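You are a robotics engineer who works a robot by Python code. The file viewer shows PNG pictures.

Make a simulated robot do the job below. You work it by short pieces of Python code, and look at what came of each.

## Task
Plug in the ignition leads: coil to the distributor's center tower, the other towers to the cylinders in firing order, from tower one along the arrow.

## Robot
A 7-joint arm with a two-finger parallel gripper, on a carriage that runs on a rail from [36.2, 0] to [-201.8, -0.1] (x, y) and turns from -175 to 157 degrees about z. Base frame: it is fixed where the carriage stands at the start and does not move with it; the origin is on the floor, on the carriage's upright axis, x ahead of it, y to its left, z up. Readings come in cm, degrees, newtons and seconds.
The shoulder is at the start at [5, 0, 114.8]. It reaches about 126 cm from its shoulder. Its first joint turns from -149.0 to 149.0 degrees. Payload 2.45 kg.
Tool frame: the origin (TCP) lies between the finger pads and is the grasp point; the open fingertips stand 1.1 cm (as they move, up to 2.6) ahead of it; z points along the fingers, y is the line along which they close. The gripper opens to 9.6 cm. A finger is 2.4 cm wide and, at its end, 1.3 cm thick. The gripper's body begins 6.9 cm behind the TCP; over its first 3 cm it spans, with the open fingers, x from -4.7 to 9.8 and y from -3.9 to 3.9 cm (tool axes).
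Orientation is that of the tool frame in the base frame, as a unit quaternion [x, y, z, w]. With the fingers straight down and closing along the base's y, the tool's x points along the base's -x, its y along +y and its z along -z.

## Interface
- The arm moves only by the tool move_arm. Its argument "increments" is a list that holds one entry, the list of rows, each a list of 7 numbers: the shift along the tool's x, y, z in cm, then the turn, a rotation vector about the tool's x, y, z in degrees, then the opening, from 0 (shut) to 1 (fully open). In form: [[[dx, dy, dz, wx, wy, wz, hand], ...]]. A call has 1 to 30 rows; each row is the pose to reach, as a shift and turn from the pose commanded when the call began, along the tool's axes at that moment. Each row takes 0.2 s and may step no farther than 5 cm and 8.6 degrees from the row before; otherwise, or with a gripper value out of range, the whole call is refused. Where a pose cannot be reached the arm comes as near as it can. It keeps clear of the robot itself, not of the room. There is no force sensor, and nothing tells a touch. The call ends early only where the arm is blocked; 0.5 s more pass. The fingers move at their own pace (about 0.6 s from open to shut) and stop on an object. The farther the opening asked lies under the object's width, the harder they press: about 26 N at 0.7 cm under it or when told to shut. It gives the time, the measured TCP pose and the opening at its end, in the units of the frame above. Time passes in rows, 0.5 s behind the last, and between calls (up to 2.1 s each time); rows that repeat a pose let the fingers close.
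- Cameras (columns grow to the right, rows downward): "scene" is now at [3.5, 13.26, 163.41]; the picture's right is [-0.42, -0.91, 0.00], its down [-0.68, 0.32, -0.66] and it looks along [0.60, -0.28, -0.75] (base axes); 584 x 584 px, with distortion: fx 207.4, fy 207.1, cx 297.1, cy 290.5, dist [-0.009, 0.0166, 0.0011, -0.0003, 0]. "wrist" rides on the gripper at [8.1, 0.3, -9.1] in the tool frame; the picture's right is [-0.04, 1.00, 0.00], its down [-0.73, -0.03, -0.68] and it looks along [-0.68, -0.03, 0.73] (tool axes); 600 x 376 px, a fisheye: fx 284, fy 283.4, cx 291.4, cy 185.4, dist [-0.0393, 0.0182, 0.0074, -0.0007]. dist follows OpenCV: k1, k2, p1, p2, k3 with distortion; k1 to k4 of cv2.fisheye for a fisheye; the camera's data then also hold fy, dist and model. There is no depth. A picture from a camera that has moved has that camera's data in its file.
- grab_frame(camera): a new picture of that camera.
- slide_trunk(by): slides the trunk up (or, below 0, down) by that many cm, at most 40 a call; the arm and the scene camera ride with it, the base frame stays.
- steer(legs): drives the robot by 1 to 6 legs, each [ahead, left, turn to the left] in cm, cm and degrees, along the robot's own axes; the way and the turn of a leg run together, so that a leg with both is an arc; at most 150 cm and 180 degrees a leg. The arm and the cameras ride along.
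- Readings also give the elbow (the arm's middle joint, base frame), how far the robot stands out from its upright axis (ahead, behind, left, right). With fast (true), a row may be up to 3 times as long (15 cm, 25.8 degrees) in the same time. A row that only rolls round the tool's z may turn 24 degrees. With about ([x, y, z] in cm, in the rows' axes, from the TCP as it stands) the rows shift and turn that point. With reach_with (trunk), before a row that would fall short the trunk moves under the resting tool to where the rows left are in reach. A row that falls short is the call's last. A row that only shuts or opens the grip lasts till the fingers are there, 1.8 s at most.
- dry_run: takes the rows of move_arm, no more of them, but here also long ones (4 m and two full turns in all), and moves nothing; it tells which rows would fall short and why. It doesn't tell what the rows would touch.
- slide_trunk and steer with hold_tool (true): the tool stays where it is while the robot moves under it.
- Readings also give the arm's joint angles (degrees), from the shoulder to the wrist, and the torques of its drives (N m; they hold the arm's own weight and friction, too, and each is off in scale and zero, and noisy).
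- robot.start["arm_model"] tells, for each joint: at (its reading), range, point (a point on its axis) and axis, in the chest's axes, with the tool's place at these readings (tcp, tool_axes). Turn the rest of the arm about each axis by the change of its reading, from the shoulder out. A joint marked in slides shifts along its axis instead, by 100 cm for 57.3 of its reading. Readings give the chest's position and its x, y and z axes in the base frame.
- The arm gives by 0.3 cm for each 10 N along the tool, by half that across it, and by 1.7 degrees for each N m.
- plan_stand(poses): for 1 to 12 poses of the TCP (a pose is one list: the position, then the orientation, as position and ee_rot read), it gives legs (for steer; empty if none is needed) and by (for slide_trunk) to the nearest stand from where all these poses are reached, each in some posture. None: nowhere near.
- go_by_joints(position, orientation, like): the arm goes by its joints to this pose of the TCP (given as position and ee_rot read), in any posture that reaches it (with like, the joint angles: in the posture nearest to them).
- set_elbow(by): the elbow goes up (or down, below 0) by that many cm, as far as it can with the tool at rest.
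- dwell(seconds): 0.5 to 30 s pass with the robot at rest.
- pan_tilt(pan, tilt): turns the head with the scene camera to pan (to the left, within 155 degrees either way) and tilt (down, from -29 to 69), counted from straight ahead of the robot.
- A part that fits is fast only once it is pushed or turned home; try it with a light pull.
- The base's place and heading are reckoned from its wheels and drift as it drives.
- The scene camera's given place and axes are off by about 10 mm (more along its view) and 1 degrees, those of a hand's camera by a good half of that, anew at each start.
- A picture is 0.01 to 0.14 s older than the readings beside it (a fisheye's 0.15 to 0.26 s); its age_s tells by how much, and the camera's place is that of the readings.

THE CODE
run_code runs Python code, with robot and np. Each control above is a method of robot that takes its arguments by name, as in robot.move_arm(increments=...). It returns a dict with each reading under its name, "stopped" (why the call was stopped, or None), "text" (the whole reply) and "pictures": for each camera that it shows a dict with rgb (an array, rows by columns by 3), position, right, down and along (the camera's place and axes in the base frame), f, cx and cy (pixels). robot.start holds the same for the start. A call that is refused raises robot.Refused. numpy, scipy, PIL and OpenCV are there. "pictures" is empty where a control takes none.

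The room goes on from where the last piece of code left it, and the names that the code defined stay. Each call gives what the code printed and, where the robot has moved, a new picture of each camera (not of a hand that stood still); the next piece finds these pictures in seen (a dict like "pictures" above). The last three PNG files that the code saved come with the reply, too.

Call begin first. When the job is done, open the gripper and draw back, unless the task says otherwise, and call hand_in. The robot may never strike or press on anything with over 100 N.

Request:
begin()

```text
The code runs in /workdir/runs/start0.
time_s: 0.0
position: [37.54, -65.98, 111.01]
ee_rot: [0.0, 1.0, 0.0, 0.0]
finger_gap: 9.61
joint angles: [63.7, 103.7, 8.5, 8.5, 0.0, -103.7, -63.7]
joint torques: [-0.43, 25.62, 8.49, 6.25, 0.15, -0.03, -0.07]
elbow: [33.42, -57.2, 130.37]
trunk travel left (down, up): [-65.3, 5.7]
robot x, y, heading: [0.18, 0.21, -0.0]
stands out: [57.2, 222.8, 29.2, 72.9]
chest position: [-0.06, -0.11, 114.7]
chest axes: [[1.0, 0.0, 0.0], [0.0, 1.0, 0.0], [0.0, 0.0, 1.0]]
head pan, tilt: [-25.1, 48.5]
at 0 s; pictures: scene, wrist
```

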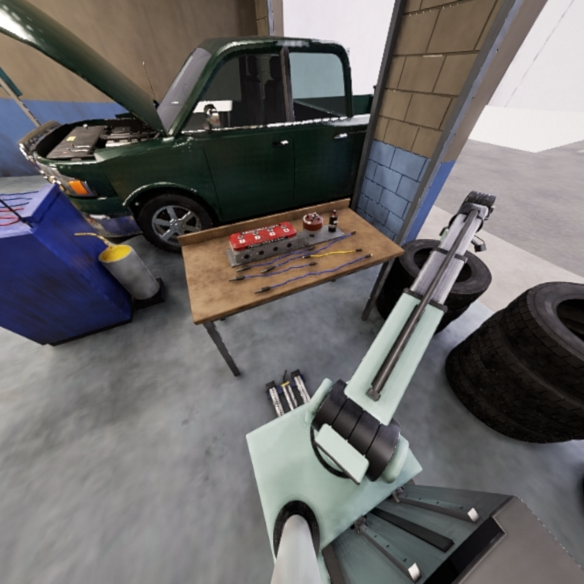

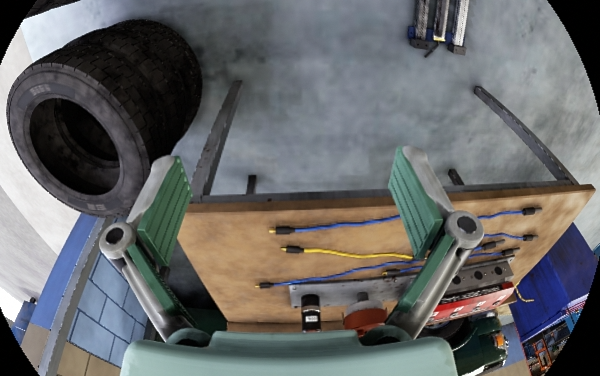

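```python
import json
for k,v in robot.start.items():
    if k=='pictures':
        for c,p in v.items():
            print(c,{a:(b if a!='rgb' else b.shape) for a,b in p.items()})
    else: print(k,v)
from PIL import Image
im=robot.start['pictures']['scene']['rgb']
Image.fromarray(im[170:340,160:420]).resize((1300,850),Image.LANCZOS).save('a.png')
im=robot.start['pictures']['wrist']['rgb']
Image.fromarray(im).resize((1500,940),Image.LANCZOS).save('b.png')
```

```text
stopped None
text time_s: 0.0
position: [37.54, -65.98, 111.01]
ee_rot: [0.0, 1.0, 0.0, 0.0]
finger_gap: 9.61
joint angles: [63.7, 103.7, 8.5, 8.5, 0.0, -103.7, -63.7]
joint torques: [-0.43, 25.62, 8.49, 6.25, 0.15, -0.03, -0.07]
elbow: [33.42, -57.2, 130.37]
trunk travel left (down, up): [-65.3, 5.7]
robot x, y, heading: [0.18, 0.21, -0.0]
stands out: [57.2, 222.8, 29.2, 72.9]
chest position: [-0.06, -0.11, 114.7]
chest axes: [[1.0, 0.0, 0.0], [0.0, 1.0, 0.0], [0.0, 0.0, 1.0]]
head pan, tilt: [-25.1, 48.5]
time_s 0.0
position [37.54, -65.98, 111.01]
ee_rot [0.0, 1.0, 0.0, 0.0]
finger_gap 9.61
joint angles [63.7, 103.7, 8.5, 8.5, 0.0, -103.7, -63.7]
joint torques [-0.43, 25.62, 8.49, 6.25, 0.15, -0.03, -0.07]
elbow [33.42, -57.2, 130.37]
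trunk travel left (down, up) [-65.3, 5.7]
robot x, y, heading [0.18, 0.21, -0.0]
stands out [57.2, 222.8, 29.2, 72.9]
chest position [-0.06, -0.11, 114.7]
chest axes [[1.0, 0.0, 0.0], [0.0, 1.0, 0.0], [0.0, 0.0, 1.0]]
head pan, tilt [-25.1, 48.5]
scene {'position': array([  3.5 ,  13.26, 163.41]), 'right': array([-0.4241, -0.9056,  0.    ]), 'down': array([-0.6788,  0.3179, -0.662 ]), 'along': array([ 0.5995, -0.2808, -0.7495]), 'f': 207.4, 'cx': 297.1, 'cy': 290.5, 'fy': 207.1, 'dist': array([-0.009 ,  0.0166,  0.0011, -0.0003,  0.    ]), 'model': 'radial', 'age_s': 0.032, 'rgb': (584, 584, 3)}
wrist {'position': array([ 29.43, -65.67, 119.96]), 'right': array([ 0.0412,  0.9992, -0.0014]), 'down': array([ 0.7333, -0.0293,  0.6793]), 'along': array([ 0.6786, -0.0289, -0.7339]), 'f': 284.0, 'cx': 291.4, 'cy': 185.4, 'fy': 283.4, 'dist': array([-0.0393,  0.0182,  0.0074, -0.0007]), 'model': 'fisheye', 'age_s': 0.212, 'rgb': (376, 600, 3)}
arm_model {'at': [63.71, 103.65, 8.54, 8.47, 0.0, -103.65, -63.71], 'range': [[-147.0, 147.0], [38.0, 138.0], [0.0, 17.0], [0.0, 17.0], [-164.0, 164.0], [-115.0, 115.0], [-172.0, 172.0]], 'point': [[5.0, 0.0, -13.0], [5.0, 0.0, 0.0], [26.05, -42.61, 11.55], [33.28, -57.24, 15.51], [33.28, -57.24, 15.51], [37.58, -65.95, 17.87], [37.58, -65.95, 11.37]], 'axis': [[0.0, 0.0, -1.0], [-0.8966, -0.4429, 0.0], [0.4304, -0.8712, 0.236], [0.4304, -0.8712, 0.236], [0.4304, -0.8712, 0.236], [-0.8966, -0.4429, 0.0], [0.0, -0.0001, -1.0]], 'slides': [False, False, True, True, False, False, False], 'tcp': [37.58, -65.95, -3.79], 'tool_axes': [[-1.0, 0.0, 0.0], [0.0, 1.0, -0.0001], [0.0, -0.0001, -1.0]]}
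at 0 s; pictures: a.png, b.png
```

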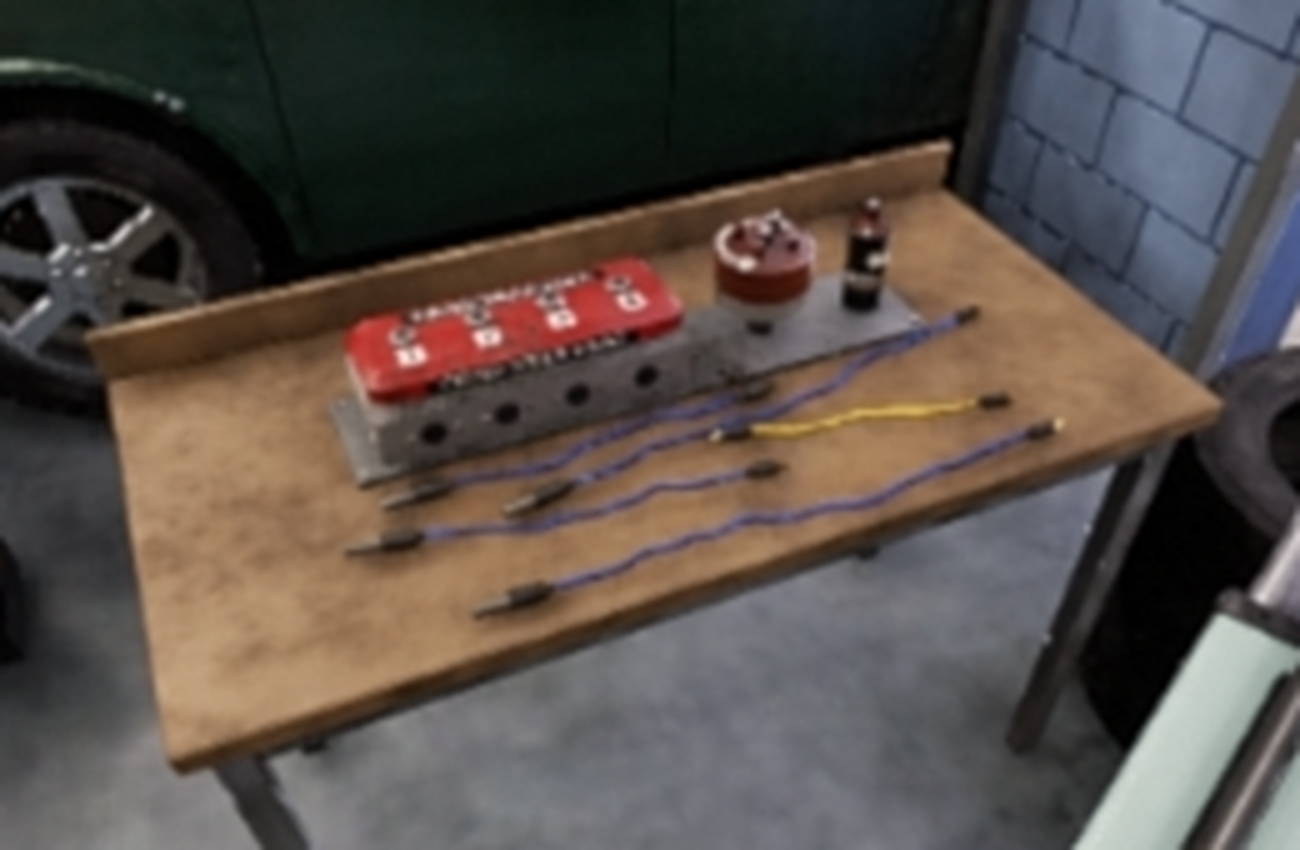

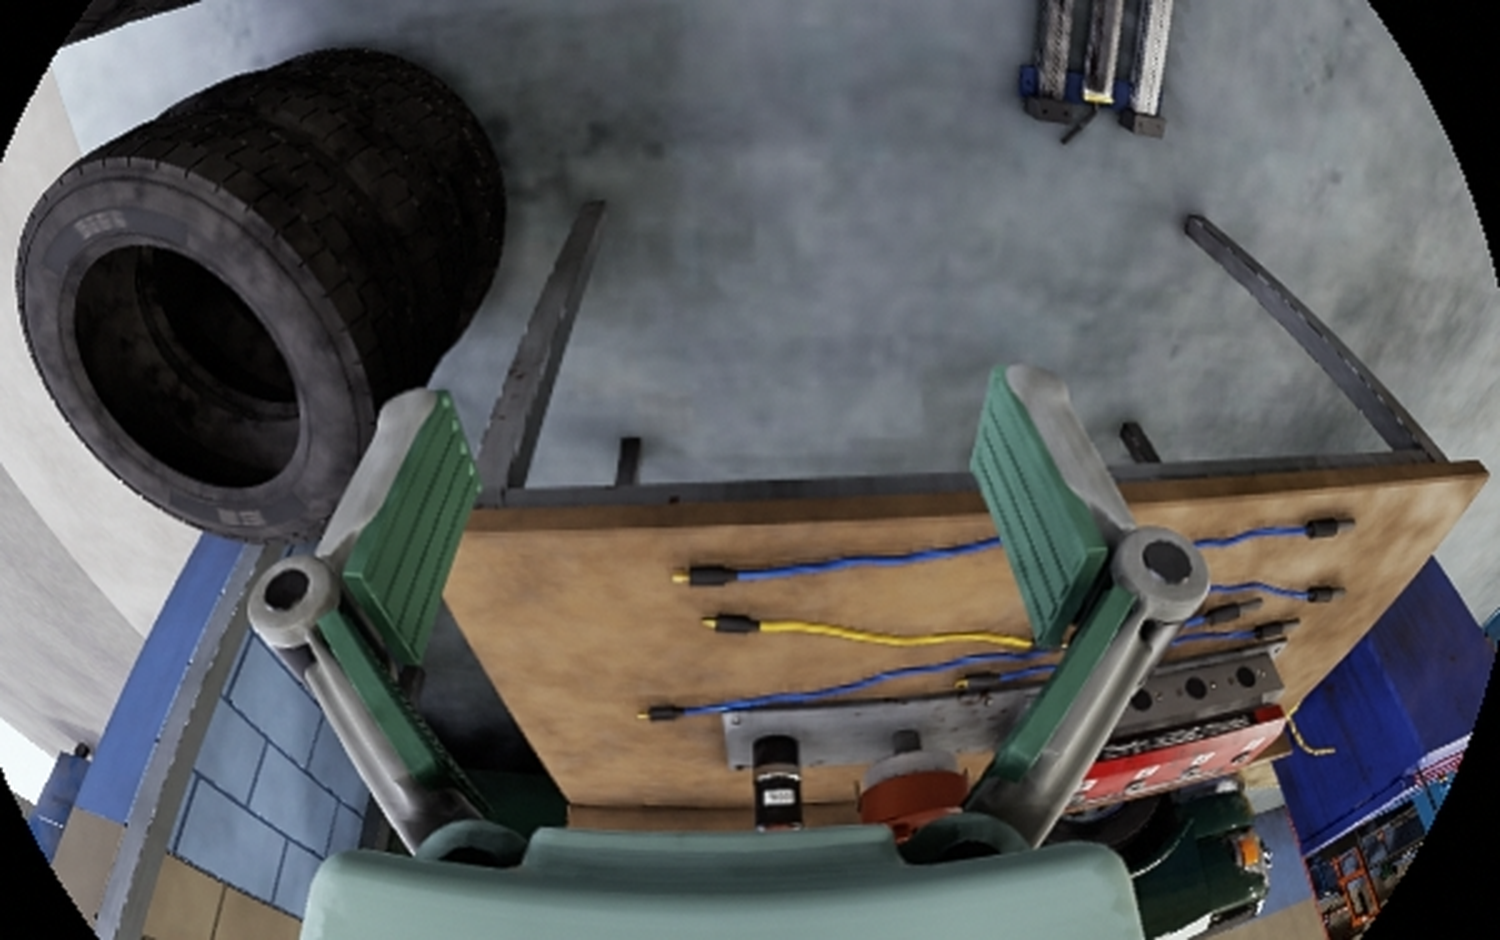

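```python
import cv2, numpy as np
from scipy.spatial.transform import Rotation as Rot
from PIL import Image, ImageDraw
np.set_printoptions(precision=2,suppress=True,linewidth=160)
def KD(p):
    return np.array([[p['f'],0,p['cx']],[0,p['fy'],p['cy']],[0,0,1.]]),np.array(p['dist'],float)
def camR(p): return np.array([p['right'],p['down'],p['along']]).T
def ray(p,uv):
    K,D=KD(p); uv=np.array(uv,float).reshape(-1,1,2)
    if p['model']=='fisheye':
        x=(uv[:,0,0]-K[0,2])/K[0,0]; y=(uv[:,0,1]-K[1,2])/K[1,1]
        td=np.hypot(x,y); t=td.copy()
        for i in range(20):
            t=td/(1+D[0]*t**2+D[1]*t**4+D[2]*t**6+D[3]*t**8)
        s=np.sin(t)/np.maximum(td,1e-9)
        d=np.c_[x*s,y*s,np.cos(t)]
    else:
        n=cv2.undistortPoints(uv,K,D)[:,0]
        d=np.c_[n,np.ones(len(n))]; d/=np.linalg.norm(d,axis=1)[:,None]
    d=d@camR(p).T
    return d[0] if len(d)==1 else d
def proj(p,X):
    K,D=KD(p); X=np.array(X,float).reshape(-1,3)
    c=(X-p['position'])@camR(p)
    if p['model']=='fisheye':
        r=np.hypot(c[:,0],c[:,1]); t=np.arctan2(r,c[:,2])
        td=t*(1+D[0]*t**2+D[1]*t**4+D[2]*t**6+D[3]*t**8)
        s=td/np.maximum(r,1e-9)
        uv=np.c_[K[0,0]*c[:,0]*s+K[0,2],K[1,1]*c[:,1]*s+K[1,2]]
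    else:
        uv=cv2.projectPoints(c,np.zeros(3),np.zeros(3),K,D)[0][:,0]
    return uv[0] if len(uv)==1 else uv
def onz(p,uv,z):
    d=ray(p,uv); o=np.array(p['position'])
    if d.ndim==1: return o+d*(z-o[2])/d[2]
    return o+d*((z-o[2])/d[:,2])[:,None]
def tri(obs):
    A=np.zeros((3,3));b=np.zeros(3)
    for p,uv in obs:
        d=ray(p,uv);M=np.eye(3)-np.outer(d,d);A+=M;b+=M@p['position']
    X=np.linalg.solve(A,b)
    return X,[np.round(proj(p,X)-np.array(uv),1) for p,uv in obs]
S0=robot.start['pictures']['scene'];W0=robot.start['pictures']['wrist']
def sa(u,v): return (160+u/5-.4,170+v/5-.4)
def wb(u,v): return (u/2.5-.3,v/2.5-.3)
for n,a,b in [('corner fl',sa(172,762),wb(1488,472)),('blueA dist end',sa(1058,424),wb(676,577)),('yellow end',sa(995,402),wb(735,624)),('blue end',sa(965,315),wb(665,713)),('plugA',sa(528,596),wb(1322,527)),('plugB',sa(400,541),wb(1322,594)),('hole',sa(434,433),wb(1245,676))]:
    print(n,tri([(S0,a),(W0,b)]))
```

```text
corner fl (array([71.62, 34.4 , 80.88]), [array([0.2, 0.9]), array([-0.1,  1.2])])
blueA dist end (array([ 76.9 , -72.13,  81.98]), [array([ 0. , -0.8]), array([ 0.6, -2.3])])
yellow end (array([ 83.45, -67.27,  82.48]), [array([ 0.1, -0.9]), array([ 0.7, -2.3])])
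blue end (array([101.7 , -75.76,  82.31]), [array([ 0.3, -1. ]), array([ 0.9, -2.2])])
plugA (array([76.13, -2.34, 82.63]), [array([0. , 0.2]), array([-0. ,  0.4])])
plugB (array([89.4 ,  7.73, 83.04]), [array([0. , 0.2]), array([-0. ,  0.3])])
hole (array([101.92,  -0.22,  86.12]), [array([0. , 0.2]), array([-0. ,  0.3])])
at 0 s; pictures: none, as the robot has not moved
```

```python
r=robot.steer(legs=[[28,0,0]])
print(r['text'])
r=robot.pan_tilt(pan=-28,tilt=48)
print(r['text'])
```

```text
time_s: 2.2
position: [65.36, -66.02, 110.91]
ee_rot: [0.001, 1.0, 0.0, 0.0]
finger_gap: 9.61
joint angles: [63.7, 103.7, 8.5, 8.5, 0.0, -103.7, -63.7]
joint torques: [-0.73, 25.8, 8.85, 6.73, 0.16, 0.07, -0.05]
elbow: [61.03, -57.12, 130.37]
trunk travel left (down, up): [-65.3, 5.7]
robot x, y, heading: [28.28, -0.0, -0.1]
stands out: [42.6, 250.7, 29.2, 72.9]
chest position: [27.98, 0.07, 114.81]
chest axes: [[1.0, -0.0014, -0.0001], [0.0014, 1.0, 0.0], [0.0001, 0.0, 1.0]]
head pan, tilt: [-25.1, 48.5]
time_s: 3.2
position: [65.41, -66.02, 110.92]
ee_rot: [0.001, 1.0, 0.0, 0.0]
finger_gap: 9.61
joint angles: [63.7, 103.7, 8.5, 8.5, 0.0, -103.6, -63.7]
joint torques: [-0.45, 25.86, 9.45, 7.45, 0.13, 0.01, -0.09]
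elbow: [60.95, -57.23, 130.0]
trunk travel left (down, up): [-65.3, 5.7]
robot x, y, heading: [28.02, -0.14, -0.1]
stands out: [42.5, 250.8, 28.9, 72.9]
chest position: [28.03, 0.07, 114.81]
chest axes: [[1.0, -0.0014, 0.0], [0.0014, 1.0, 0.0], [0.0, 0.0, 1.0]]
head pan, tilt: [-28.0, 47.9]
at 3 s; pictures: scene, wrist
```

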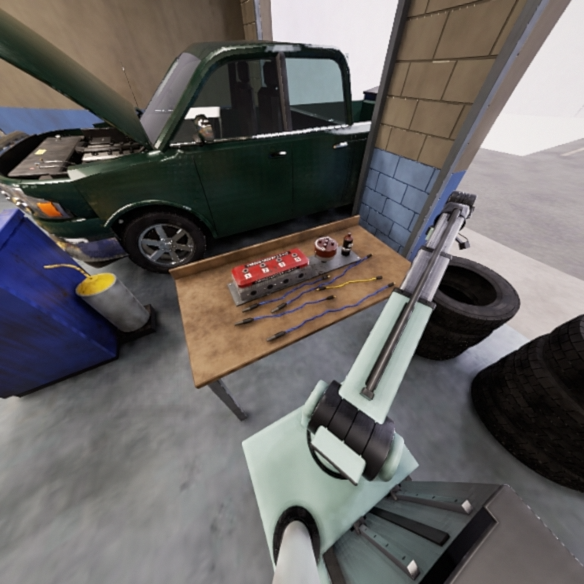

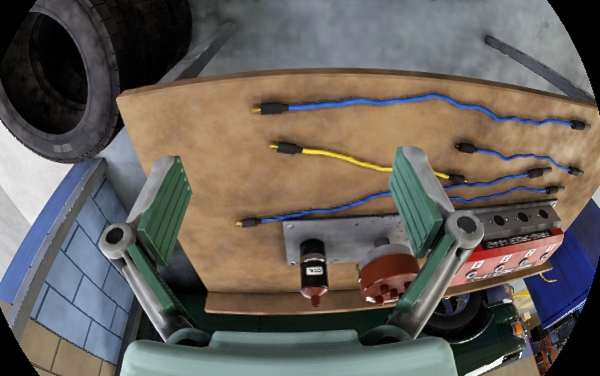

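```python
import pickle
ST={'p':np.array(r['position']),'R':Rot.from_quat(r['ee_rot']),'g':1.0,'last':r}
PICS={}
def upd(r):
    ST['last']=r
    return r
def meas():
    r=ST['last']; return np.array(r['position']),Rot.from_quat(r['ee_rot'])
def sync():
    ST['p'],ST['R']=meas()
def rows_to(p,R,g=None,step=3.5,rstep=7.0,p0=None,R0=None,minn=1):
    p0=ST['p'] if p0 is None else p0; R0=ST['R'] if R0 is None else R0
    p=np.array(p,float); rv=(R0.inv()*R).as_rotvec()
    n=int(max(minn,np.ceil(np.linalg.norm(p-p0)/step),np.ceil(np.degrees(np.linalg.norm(rv))/rstep)))
    return [(p0+(p-p0)*i/n, R0*Rot.from_rotvec(rv*i/n), ST['g'] if g is None else g) for i in range(1,n+1)]
def enc(poses):
    return [list(map(float,np.r_[ST['R'].inv().apply(p-ST['p']),np.degrees((ST['R'].inv()*R).as_rotvec()),g])) for p,R,g in poses]
def runposes(poses,verbose=True,**kw):
    for i in range(0,len(poses),30):
        ch=poses[i:i+30]
        r=upd(robot.move_arm(increments=[enc(ch)],**kw))
        ST['p'],ST['R'],ST['g']=ch[-1]
        mp,mR=meas()
        e=mp-ST['p']; er=np.degrees((mR*ST['R'].inv()).as_rotvec())
        if r['stopped']:
            print('STOPPED',r['stopped']); print(r['text']); sync(); return r
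    if verbose: print('t',r['time_s'],'pos',mp,'err',e,'rerr',er,'gap',r['finger_gap'],'J',r['joint angles'])
    return r
def go(p,R=None,g=None,step=3.5,rstep=7.0,hold=0,verbose=True,**kw):
    R=ST['R'] if R is None else R
    ps=rows_to(p,R,g,step,rstep)
    ps+= [ps[-1]]*hold
    return runposes(ps,verbose,**kw)
def dry(p,R):
    ps=rows_to(p,R,None,20,30)
    r=robot.dry_run(increments=[enc(ps)]); print(r['text']); return r
def toolR(z,x):
    z=np.array(z,float);z/=np.linalg.norm(z);x=np.array(x,float);x-=z*(x@z);x/=np.linalg.norm(x)
    return Rot.from_matrix(np.c_[x,np.cross(z,x),z])
CAMP=np.array([8.1,0.3,-9.1])
def snap(name,cam='wrist'):
    r=robot.grab_frame(camera=cam); p=r['pictures'][cam]
    p['tp'],p['tR']=meas(); p['cp'],p['cR']=ST['p'].copy(),ST['R']
    PICS[name]=p; return p
def show(p,fn='a.png',box=None,s=None,marks=None,grid=True,gamma=1.0):
    im=p['rgb']; H,W=im.shape[:2]
    x0,y0,x1,y1=box if box else (0,0,W,H)
    if s is None: s=min(1400/(x1-x0),1000/(y1-y0))
    if gamma!=1: im=(255*(im/255.)**gamma).astype(np.uint8)
    I=Image.fromarray(im).crop((x0,y0,x1,y1)).resize((int((x1-x0)*s),int((y1-y0)*s)),Image.BICUBIC)
    d=ImageDraw.Draw(I)
    if grid:
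        st=50 if x1-x0>300 else (20 if x1-x0>130 else 10)
        for x in range((x0//st+1)*st,x1,st):
            X=(x-x0+.5)*s; d.line([X,0,X,10],fill=(255,255,0)); d.text((X+2,10),str(x),fill=(255,255,0))
        for y in range((y0//st+1)*st,y1,st):
            Y=(y-y0+.5)*s; d.line([0,Y,10,Y],fill=(255,255,0)); d.text((12,Y-5),str(y),fill=(255,255,0))
    if marks is not None:
        for m in np.array(marks).reshape(-1,2):
            X=(m[0]-x0+.5)*s;Y=(m[1]-y0+.5)*s
            d.ellipse([X-1.5,Y-1.5,X+1.5,Y+1.5],fill=(0,255,0))
    if fn: I.save(fn)
    return I
W1=seen['wrist'];S1=seen['scene']
# tool tilted 35 deg, camera roughly looking down; fingers pointing back to robot is not possible -> camera on far side
def Rtilt(az,tilt):
    # fingers lean toward azimuth az by tilt from straight down; camera (+x) on the upper/forward side
    a=np.radians(az);t=np.radians(tilt);h=np.array([np.cos(a),np.sin(a),0])
    return toolR(h*np.sin(t)+np.array([0,0,-np.cos(t)]), h*np.cos(t)+np.array([0,0,np.sin(t)]))
print(tri([(W0,wb(778,797)),(W1,(313,270))]))
dry([100,-50,112],Rtilt(180,20))
```

```text
(array([104.48, -63.56,  92.64]), [array([-0.3,  0.1]), array([ 0.5, -0.1])])
would fall short: row 2 (row 2: joint 6 at its end (1 is at the shoulder); short by 2.4 cm and 2.0 degrees; the last pose is in reach with the trunk moved by 5.0 cm; with reach_with the robot looks for a place from which the rows are in reach)
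at 3 s; pictures: scene, wrist
```

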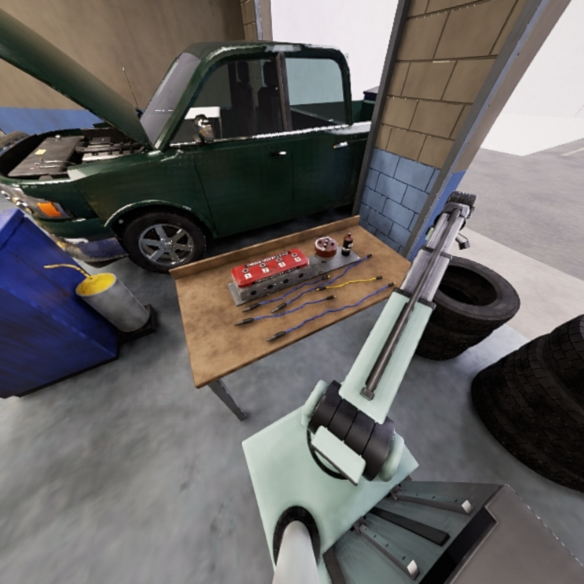

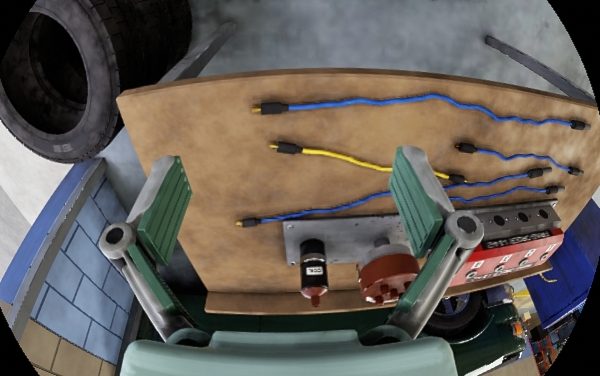

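```python
AM=robot.start['arm_model']
def ik(p,R,chest=None,flip=False):
    c=np.array(ST['last']['chest position']) if chest is None else np.array(chest)
    S=c+[5,0,0]; M=R.as_matrix(); w=np.array(p)-21.66*M[:,2]; d=w-S; L=np.linalg.norm(d)
    j1=np.degrees(np.arctan2(-d[1],d[0])); j2=90+np.degrees(np.arcsin(d[2]/L))
    a=d/L; ax2=np.array([-np.sin(np.radians(j1)),-np.cos(np.radians(j1)),0])
    z=M[:,2]; j6=-np.degrees(np.arccos(np.clip(a@z,-1,1)))
    ax6=-np.cross(a,z); ax6/=np.linalg.norm(ax6)
    if flip: ax6=-ax6;j6=-j6
    j5=np.degrees(np.arctan2(np.cross(ax2,ax6)@a,ax2@ax6))
    y0=-ax6; j7=np.degrees(np.arctan2(np.cross(y0,M[:,1])@z,y0@M[:,1]))
    ext=(L-46.0)/2*0.573
    J=np.array([j1,j2,ext,ext,j5,j6,j7])
    rg=np.array(AM['range']); ok=bool(np.all((J>=rg[:,0])&(J<=rg[:,1])))
    return np.round(J,1),ok
print(ik(*meas()),ST['last']['joint angles'])
for az in [0,-45,45,90,-90]:
  print(az,ik([108,-48,112],Rtilt(az,35)))
```

```text
(array([  63.9,  103.6,    8.5,    8.5,   -0. , -103.6,  -63.8]), True) [63.7, 103.7, 8.5, 8.5, 0.0, -103.6, -63.7]
0 (array([ 37.5, 100.7,   9.8,   9.8,  21.5, -72.9, 141.2]), True)
-45 (array([  30.7,  101. ,    9.3,    9.3,   -8.9,  -67.1, -164.7]), True)
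45 (array([ 40.7,  99.7,  12.2,  12.2,  35.1, -95.5,  99.1]), True)
90 (array([  38.9,   98.8,   14.7,   14.7,   30.6, -118.8,   61.3]), False)
-90 (array([  25.4,  100.2,   11. ,   11. ,  -31.4,  -84.4, -116.7]), True)
at 3 s; pictures: none, as the robot has not moved
```

```python
sync()
ps=[(ST['p'],ST['R']*Rot.from_rotvec([0,0,np.radians(a)]),1.0) for a in np.arange(20,161,20)]
runposes(ps)
go([104,-50,113],Rtilt(0,35))
p=snap('d0'); show(p)
```

```text
t 5.4 pos [ 65.45 -65.98 110.92] err [0.04 0.04 0.  ] rerr [0.21 0.15 0.04] gap 9.61 J [63.7, 103.6, 8.6, 8.5, -0.1, -103.8, 96.2]
t 8.4 pos [103.89 -50.01 112.99] err [-0.11 -0.01 -0.01] rerr [ 0.1   0.09 -0.33] gap 9.61 J [40.4, 101.7, 9.4, 9.3, 22.6, -74.9, 139.1]
at 8 s; pictures: scene, wrist, a.png
```

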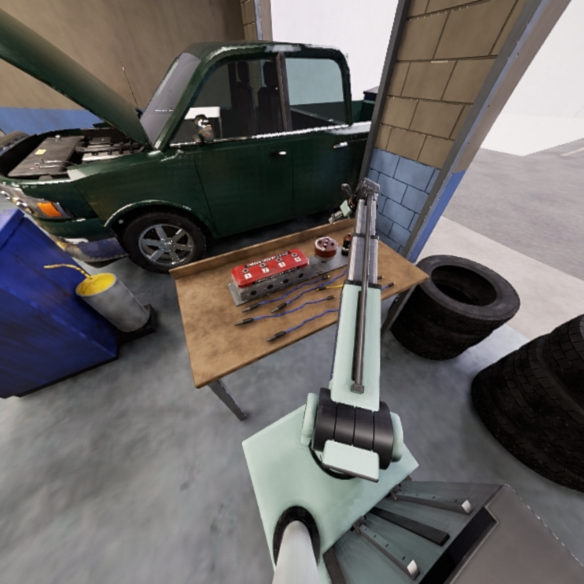

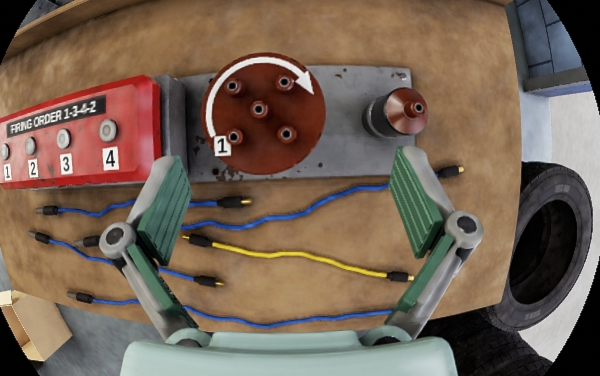

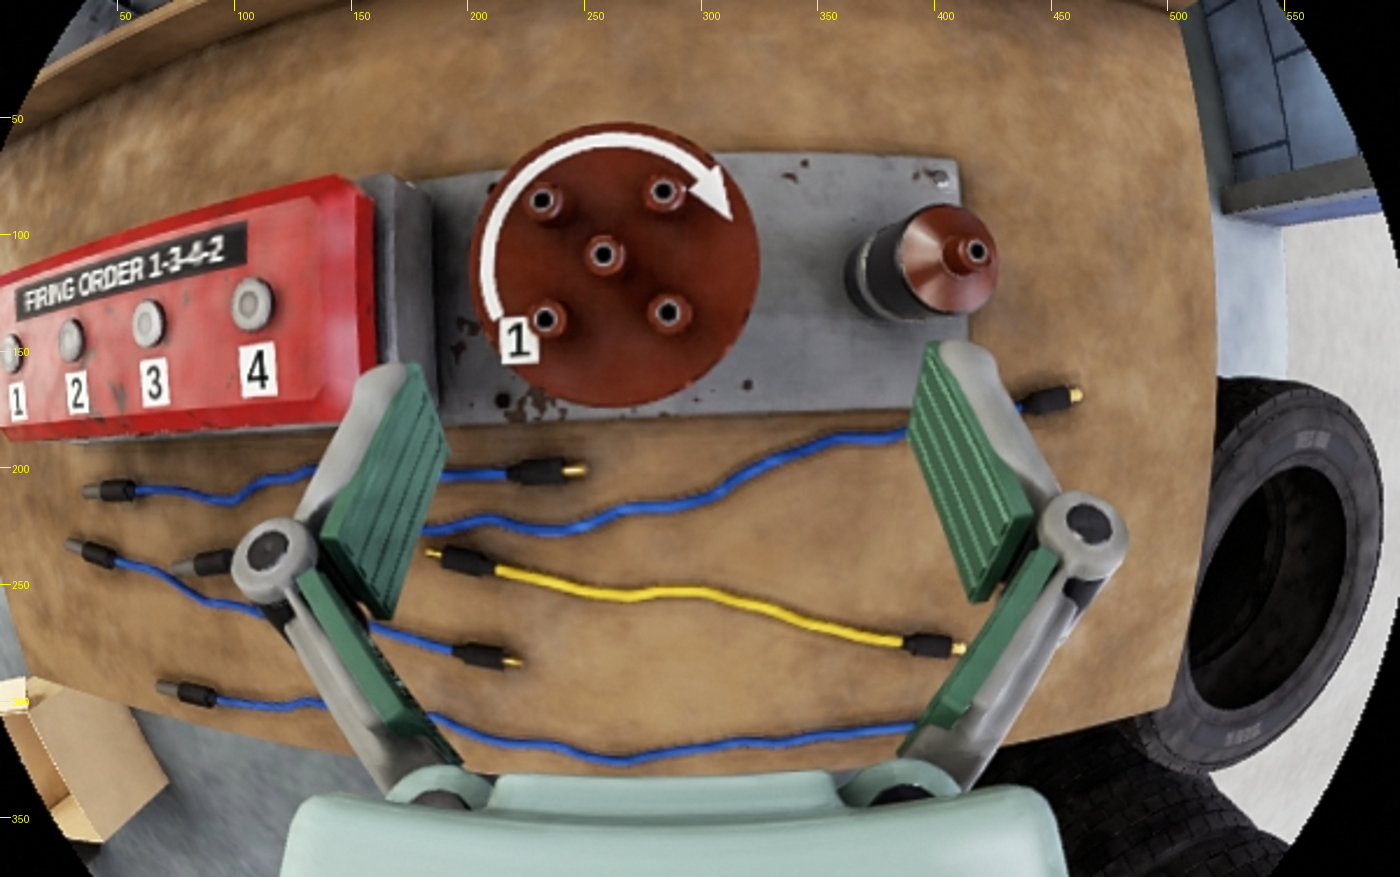

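```python
go([104,-30,111],Rtilt(0,35),hold=1); show(snap('d1'),'a.png')
go([104,-10,109],Rtilt(0,35),hold=1); show(snap('d2'),'b.png')
go([88,-5,100],Rtilt(0,35),hold=1); show(snap('d3'),'c.png')
```

```text
t 10.2 pos [103.96 -29.96 111.13] err [-0.04  0.04  0.13] rerr [-0.04 -0.17 -0.25] gap 9.61 J [26.9, 102.1, 6.1, 6.1, 15.9, -70.7, 152.2]
t 12.1 pos [104.    -9.88 109.09] err [0.   0.12 0.09] rerr [-0.04 -0.17 -0.25] gap 9.61 J [9.5, 101.3, 4.2, 4.2, 5.8, -66.7, 170.1]
t 13.7 pos [ 91.47  -6.   101.94] err [ 3.47 -1.    1.94] rerr [-0.04 -0.17 -0.25] gap 9.61 J [7.3, 95.9, 0.2, 0.2, 4.7, -61.0, 171.8]
at 14 s; pictures: scene, wrist, a.png, b.png, c.png
```

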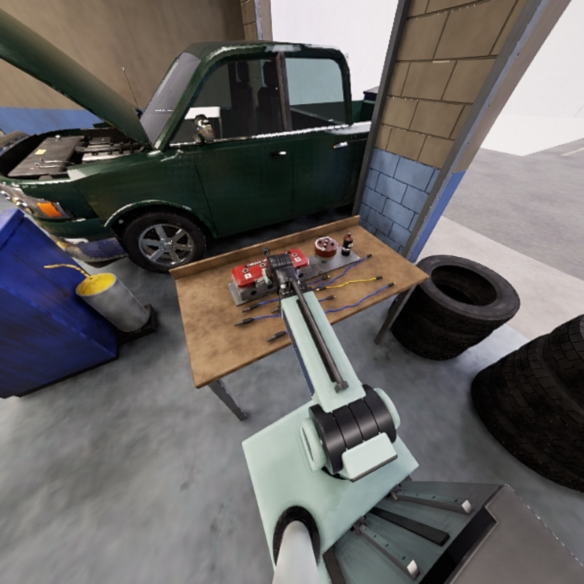

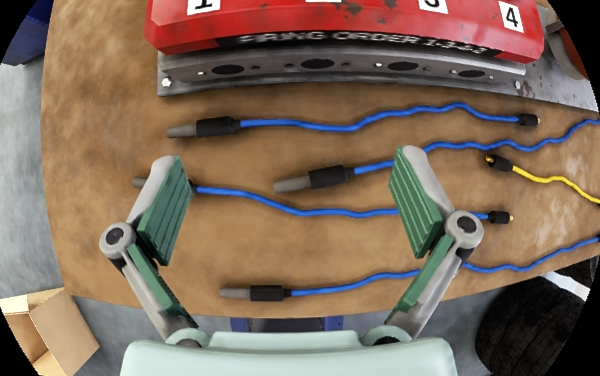

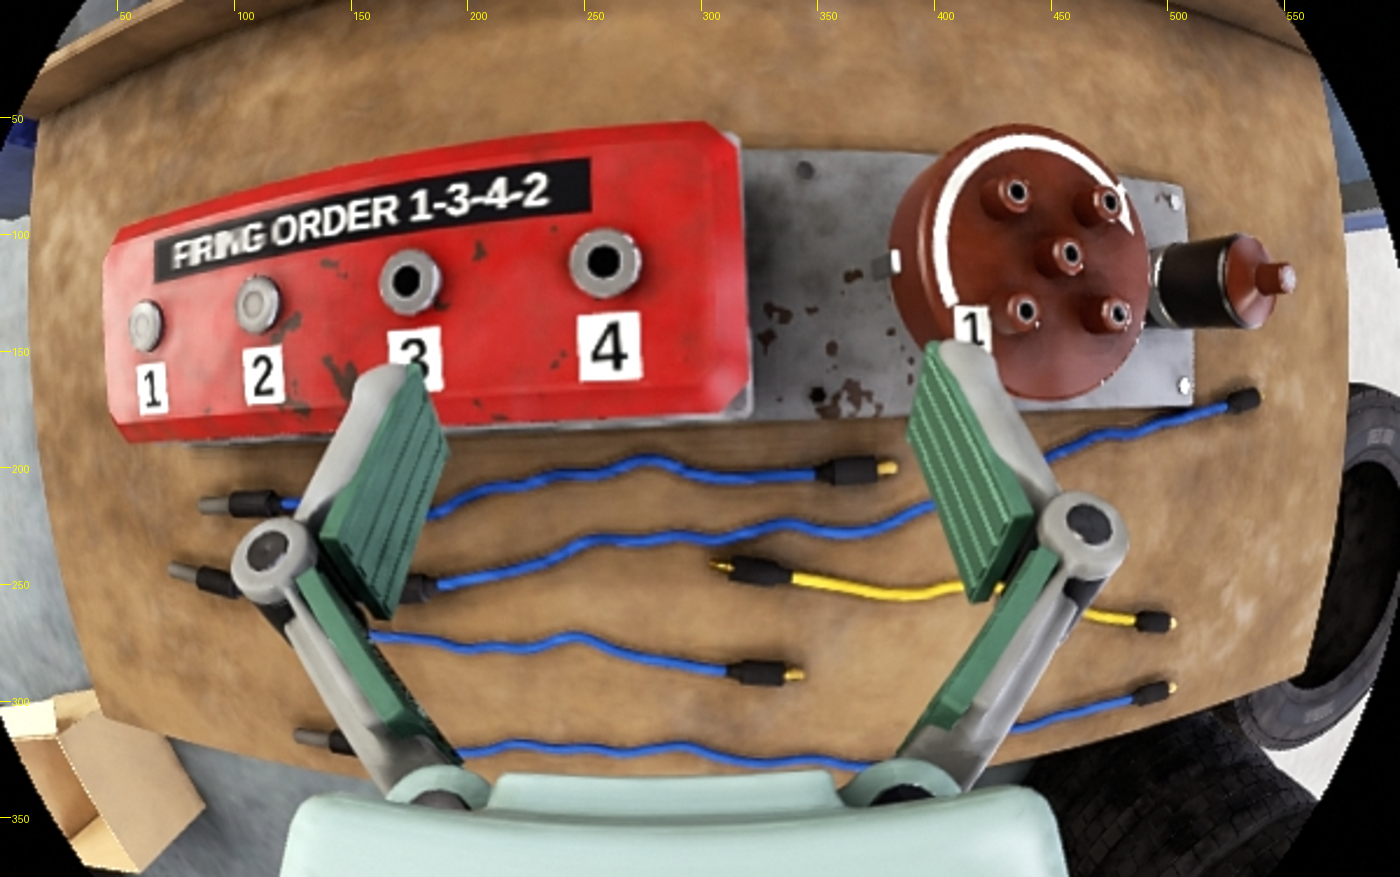

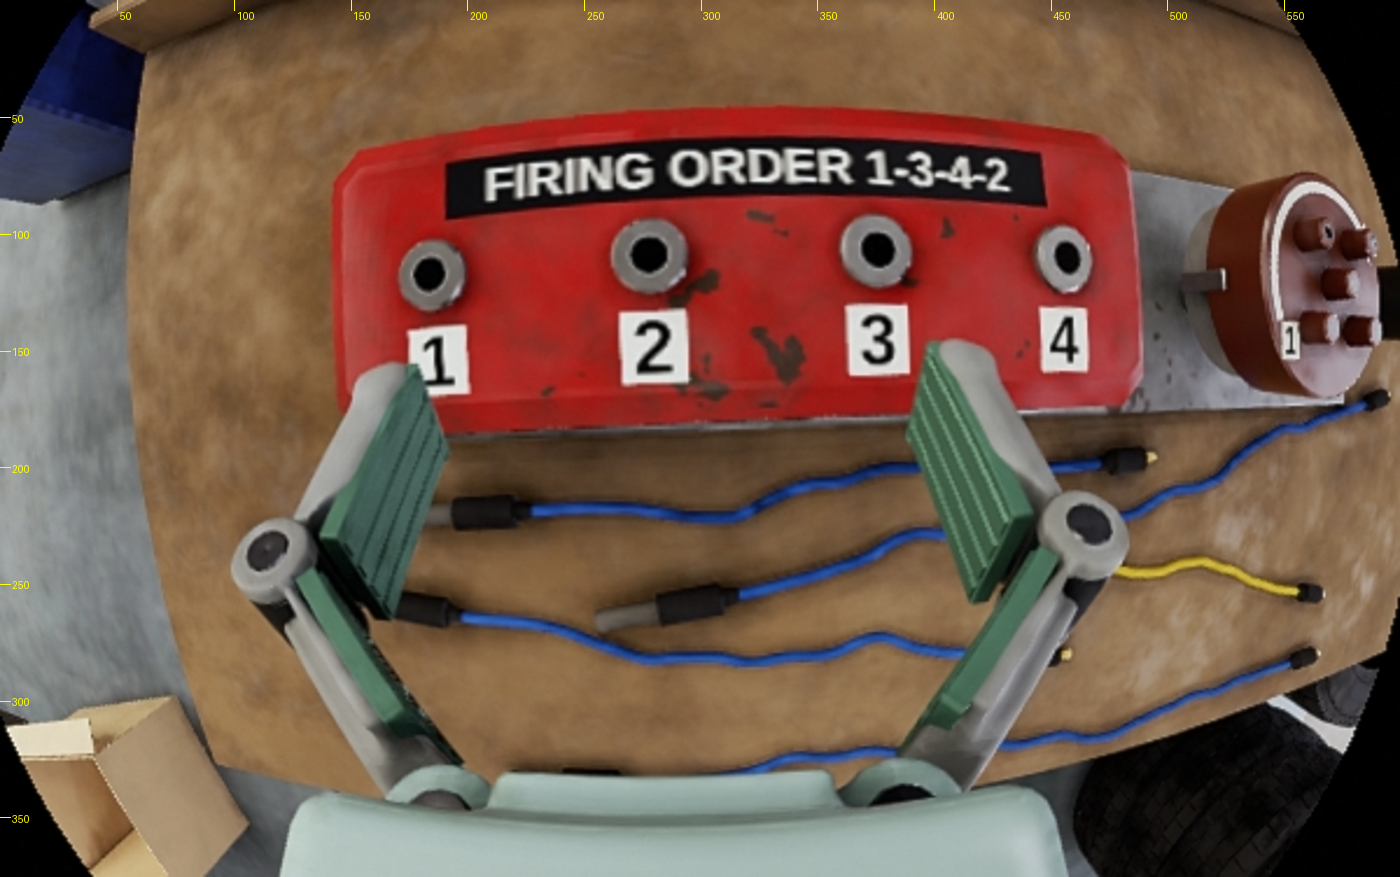

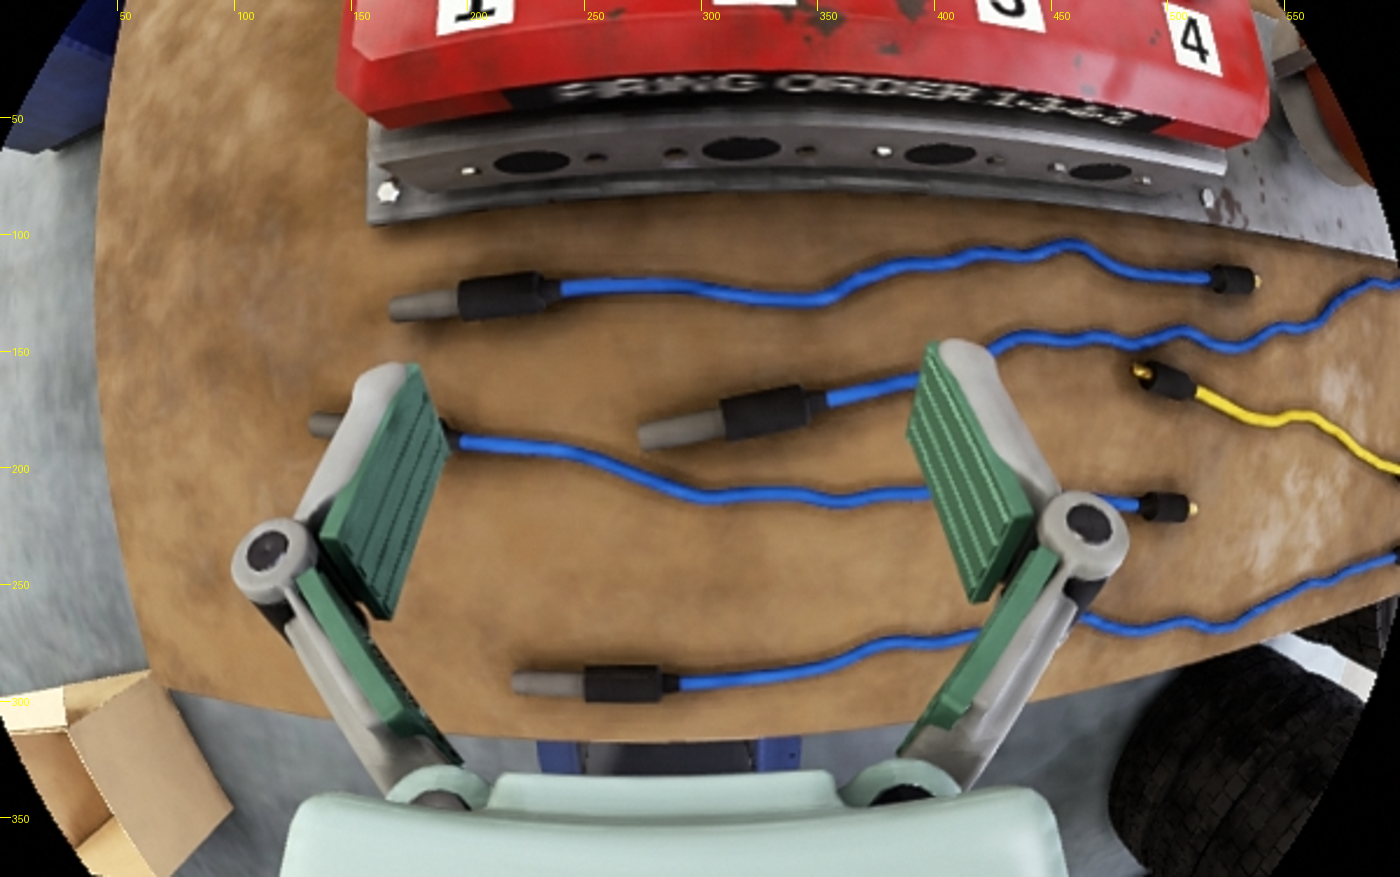

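```python
sync()
print(ST['last']['text'])
_runposes=runposes
def runposes(poses,verbose=True,check=True,**kw):
    if check:
        for p,R,g in poses:
            J,ok=ik(p,R)
            if not ok: raise RuntimeError(f'unreachable {p} {J}')
    r=_runposes(poses,verbose,**kw)
    mp,mR=meas()
    if np.linalg.norm(mp-ST['p'])>1.0: print('!! far from commanded',mp-ST['p'])
    return r
def px(X,Y,s=1400/600): return (X/s-.5,Y/s-.5)
T={}
obs0={'T1':[('d0',546,319),('d1',1026,311)],'T3':[('d0',541,200),('d1',1017,191)],'T4':[('d0',663,191),('d1',1110,202)],'T2':[('d0',668,312),('d1',1119,314)],'TC':[('d0',604,255),('d1',1071,254)],
'C4':[('d1',603,261),('d2',1067,257)],'C3':[('d1',408,281),('d2',878,249)],'C2':[('d1',257,304),('d2',649,254)],'C1':[('d1',145,325),('d2',429,273)],'CO':[('d0',977,250),('d1',1290,278)]}
for k,o in obs0.items():
    T[k],e=tri([(PICS[n],px(x,y)) for n,x,y in o]); print(k,T[k],e)
for n in PICS:
    p=PICS[n]; print(p['tR'].inv().apply(p['position']-p['tp']), (p['tR'].inv().as_matrix()@camR(p)).T.round(4).tolist())
```

```text
time_s: 13.7
position: [91.47, -6.0, 101.94]
ee_rot: [0.953, -0.002, 0.302, 0.001]
finger_gap: 9.61
joint angles: [7.3, 95.9, 0.2, 0.2, 4.7, -61.0, 171.8]
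joint torques: [-0.47, 16.78, 4.09, 3.53, 0.33, 0.77, -0.15]
elbow: [69.47, -4.73, 118.51]
out of reach, approached as far as the arm can: row 5 (row 5: joint 3, 4, 7 at its end (1 is at the shoulder); short by 0.9 cm and 0.0 degrees)
joints allow a turn about the tool's z of: [0.0, -340.0]
trunk travel left (down, up): [-65.3, 5.7]
robot x, y, heading: [28.02, -0.14, -0.1]
stands out: [66.2, 250.8, 28.9, 21.8]
chest position: [27.99, -0.02, 114.64]
chest axes: [[1.0, -0.0014, 0.0], [0.0014, 1.0, 0.0], [0.0, 0.0, 1.0]]
head pan, tilt: [-28.0, 47.9]
T1 [106.73 -44.16  97.87] [array([0.1, 0.5]), array([-0. , -0.6])]
T3 [111.87 -44.08  97.92] [array([0.1, 0.4]), array([-0. , -0.5])]
T4 [111.91 -49.24  97.84] [array([0.1, 0.5]), array([-0. , -0.5])]
T2 [106.77 -49.27  97.93] [array([0.1, 0.4]), array([-0. , -0.4])]
TC [109.3  -46.7   97.85] [array([0.1, 0.3]), array([-0. , -0.4])]
C4 [109.19 -26.51  95.3 ] [array([ 0.1, -0.7]), array([-0.1,  0.6])]
C3 [109.09 -17.5   95.4 ] [array([-0. , -0.9]), array([0. , 0.9])]
C2 [109.02  -8.49  95.39] [array([-0.1, -0.9]), array([0.1, 1.1])]
C1 [108.97   0.55  95.49] [array([-0.1, -0.8]), array([0.2, 1.1])]
CO [109.46 -62.95  97.69] [array([0.1, 0.4]), array([-0.1, -0.3])]
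[ 8.19  0.34 -8.94] [[-0.0374, 0.9992, 0.0003], [-0.7338, -0.0273, -0.6789], [-0.6783, -0.0255, 0.7343]]
[ 8.05  0.36 -8.97] [[-0.0398, 0.9992, 0.0016], [-0.7326, -0.028, -0.6802], [-0.6796, -0.0281, 0.7331]]
[ 8.    0.33 -8.73] [[-0.0422, 0.9991, 0.001], [-0.7324, -0.0302, -0.6803], [-0.6797, -0.0293, 0.733]]
[ 8.07  0.53 -8.87] [[-0.0402, 0.9992, 0.0017], [-0.7334, -0.0284, -0.6792], [-0.6786, -0.0285, 0.7339]]
at 14 s; pictures: none, as the robot has not moved
```

```python
def view_pose(target,az,tilt,dist,off=(0,0)):
    R=Rtilt(az,tilt)
    al=np.array([-0.68,-0.03,0.73]); al/=np.linalg.norm(al)
    v=Rot.from_rotvec(np.radians([off[0],off[1],0])).apply(al)
    cam=np.array(target)-R.apply(v)*dist
    return cam-R.apply(CAMP),R
go([98,-20,112],Rtilt(10,30))
views=[([109,-40,97],10,35,24),([109,-52,97],40,40,23),([109,-40,97],75,25,24),([109,-50,97],110,10,26),([109,-35,97],120,15,27),([109,-45,97],60,65,24),([109,-46,97],20,70,24),([109,-55,97],20,10,28)]
for v in views:
    p,R=view_pose(*v); print(p,ik(p,R))
```

```text
t 15.4 pos [ 98.11 -19.99 112.08] err [0.11 0.01 0.08] rerr [0.38 0.37 0.44] gap 9.61 J [22.0, 105.2, 4.3, 4.3, 15.9, -80.1, 148.3]
[110.95 -40.08 108.66] (array([ 32.7,  98.6,   9.5,   9.5,  24. , -72.9, 135.4]), True)
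[109.89 -51.76 107.78] (array([ 42.5,  96.2,  12.7,  12.7,  39.6, -89.9,  99.7]), True)
[110.42 -36.34 108.15] (array([  31. ,   98.5,   12.2,   12.2,   24.8, -104.5,   79. ]), True)
[106.8  -42.56 108.43] (array([  31.5,   99.7,   12.4,   12.4,    6.5, -107.5,   40. ]), True)
[105.85 -28.52 109.95] (array([  23.8,  101.1,   11. ,   11. ,    9.6, -113. ,   39. ]), True)
[107.28 -48.83 108.05] (array([  45.6,   91.6,   13.2,   13.2,   64.5, -104.8,   84.8]), True)
[104.33 -48.15 107.64] (array([ 46.5,  90.3,   8.6,   8.6,  68.2, -68.1,  98.8]), True)
[117.49 -52.49 110.11] (array([ 33.6,  99.8,  15.1,  15.1,   8.1, -93.8, 127.4]), True)
at 15 s; pictures: scene, wrist
```

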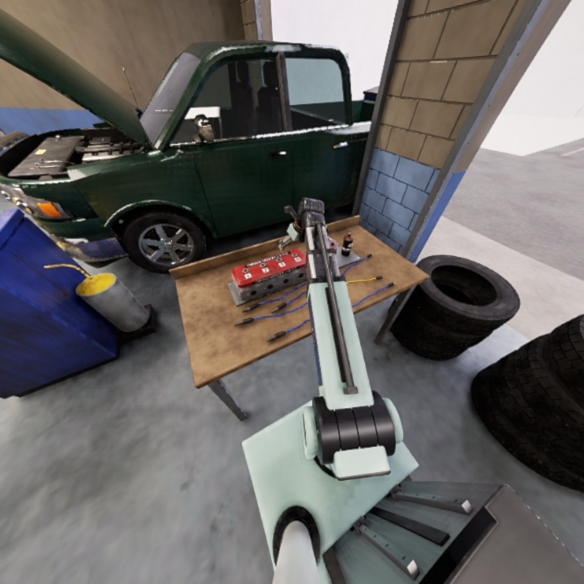

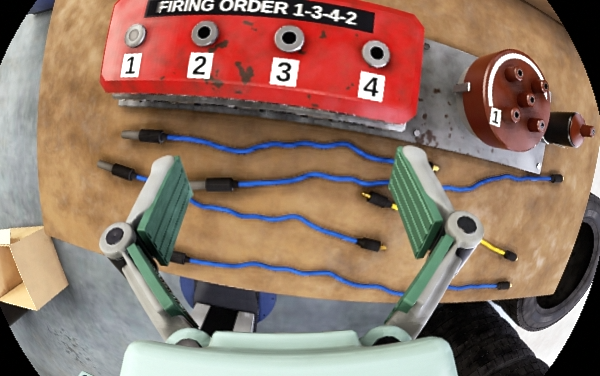

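```python
def snap(name,cam='wrist'):
    r=robot.grab_frame(camera=cam); p=r['pictures'][cam]
    p['tp'],p['tR']=meas(); p['cp'],p['cR']=ST['p'].copy(),ST['R']; p['J']=np.array(ST['last']['joint angles']); p['chest']=np.array(ST['last']['chest position']); p['gap']=ST['last']['finger_gap']
    PICS[name]=p; return p
def mosaic(names,fn,cols=2,s=1.2,marks=None):
    Is=[show(PICS[n],None,s=s,grid=False,marks=None if marks is None else marks(PICS[n])) for n in names]
    w,h=Is[0].size; M=Image.new('RGB',(w*cols,h*((len(Is)+cols-1)//cols)))
    for i,I in enumerate(Is): M.paste(I,((i%cols)*w,(i//cols)*h))
    M.save(fn)
snap('k0')
for i,v in enumerate(views):
    p,R=view_pose(*v); go(p,R,hold=2); snap(f'k{i+1}')
mk=lambda p:proj(p,np.array(list(T.values())))
mosaic(['k1','k2','k3','k4'],'a.png',marks=mk); mosaic(['k5','k6','k7','k8'],'b.png',marks=mk)
```

```text
t 17.3 pos [111.25 -39.99 108.65] err [ 0.3   0.09 -0.01] rerr [-0.09  0.52  0.45] gap 9.61 J [32.5, 98.5, 9.6, 9.6, 23.9, -73.4, 135.1]
t 19.1 pos [110.18 -51.66 107.69] err [ 0.29  0.1  -0.09] rerr [0.31 0.23 0.37] gap 9.61 J [42.3, 96.0, 12.8, 12.8, 39.7, -90.2, 99.7]
t 20.9 pos [110.72 -36.21 108.09] err [ 0.3   0.13 -0.06] rerr [0.16 0.32 0.34] gap 9.61 J [30.8, 98.3, 12.3, 12.3, 24.8, -104.8, 79.0]
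t 22.7 pos [107.03 -42.43 108.37] err [ 0.23  0.13 -0.06] rerr [0.48 0.42 0.47] gap 9.61 J [31.4, 99.5, 12.5, 12.5, 6.6, -107.9, 39.8]
t 24.3 pos [106.02 -28.59 109.89] err [ 0.17 -0.07 -0.06] rerr [-0.18  0.34  0.4 ] gap 9.61 J [23.6, 100.9, 11.0, 11.0, 9.3, -113.1, 38.6]
t 27.2 pos [107.58 -48.83 108.01] err [ 0.3  -0.   -0.04] rerr [0.12 0.59 0.36] gap 9.61 J [45.4, 91.5, 13.3, 13.3, 64.3, -105.1, 85.0]
t 28.9 pos [104.53 -48.02 107.68] err [0.2  0.13 0.04] rerr [-0.1   0.44  0.53] gap 9.61 J [46.3, 90.3, 8.7, 8.6, 67.8, -68.6, 98.8]
t 31.7 pos [117.77 -52.38 109.99] err [ 0.28  0.11 -0.12] rerr [-0.21  0.29  0.33] gap 9.61 J [33.3, 99.6, 15.1, 15.1, 7.8, -93.7, 127.1]
at 32 s; pictures: scene, wrist, a.png, b.png
```

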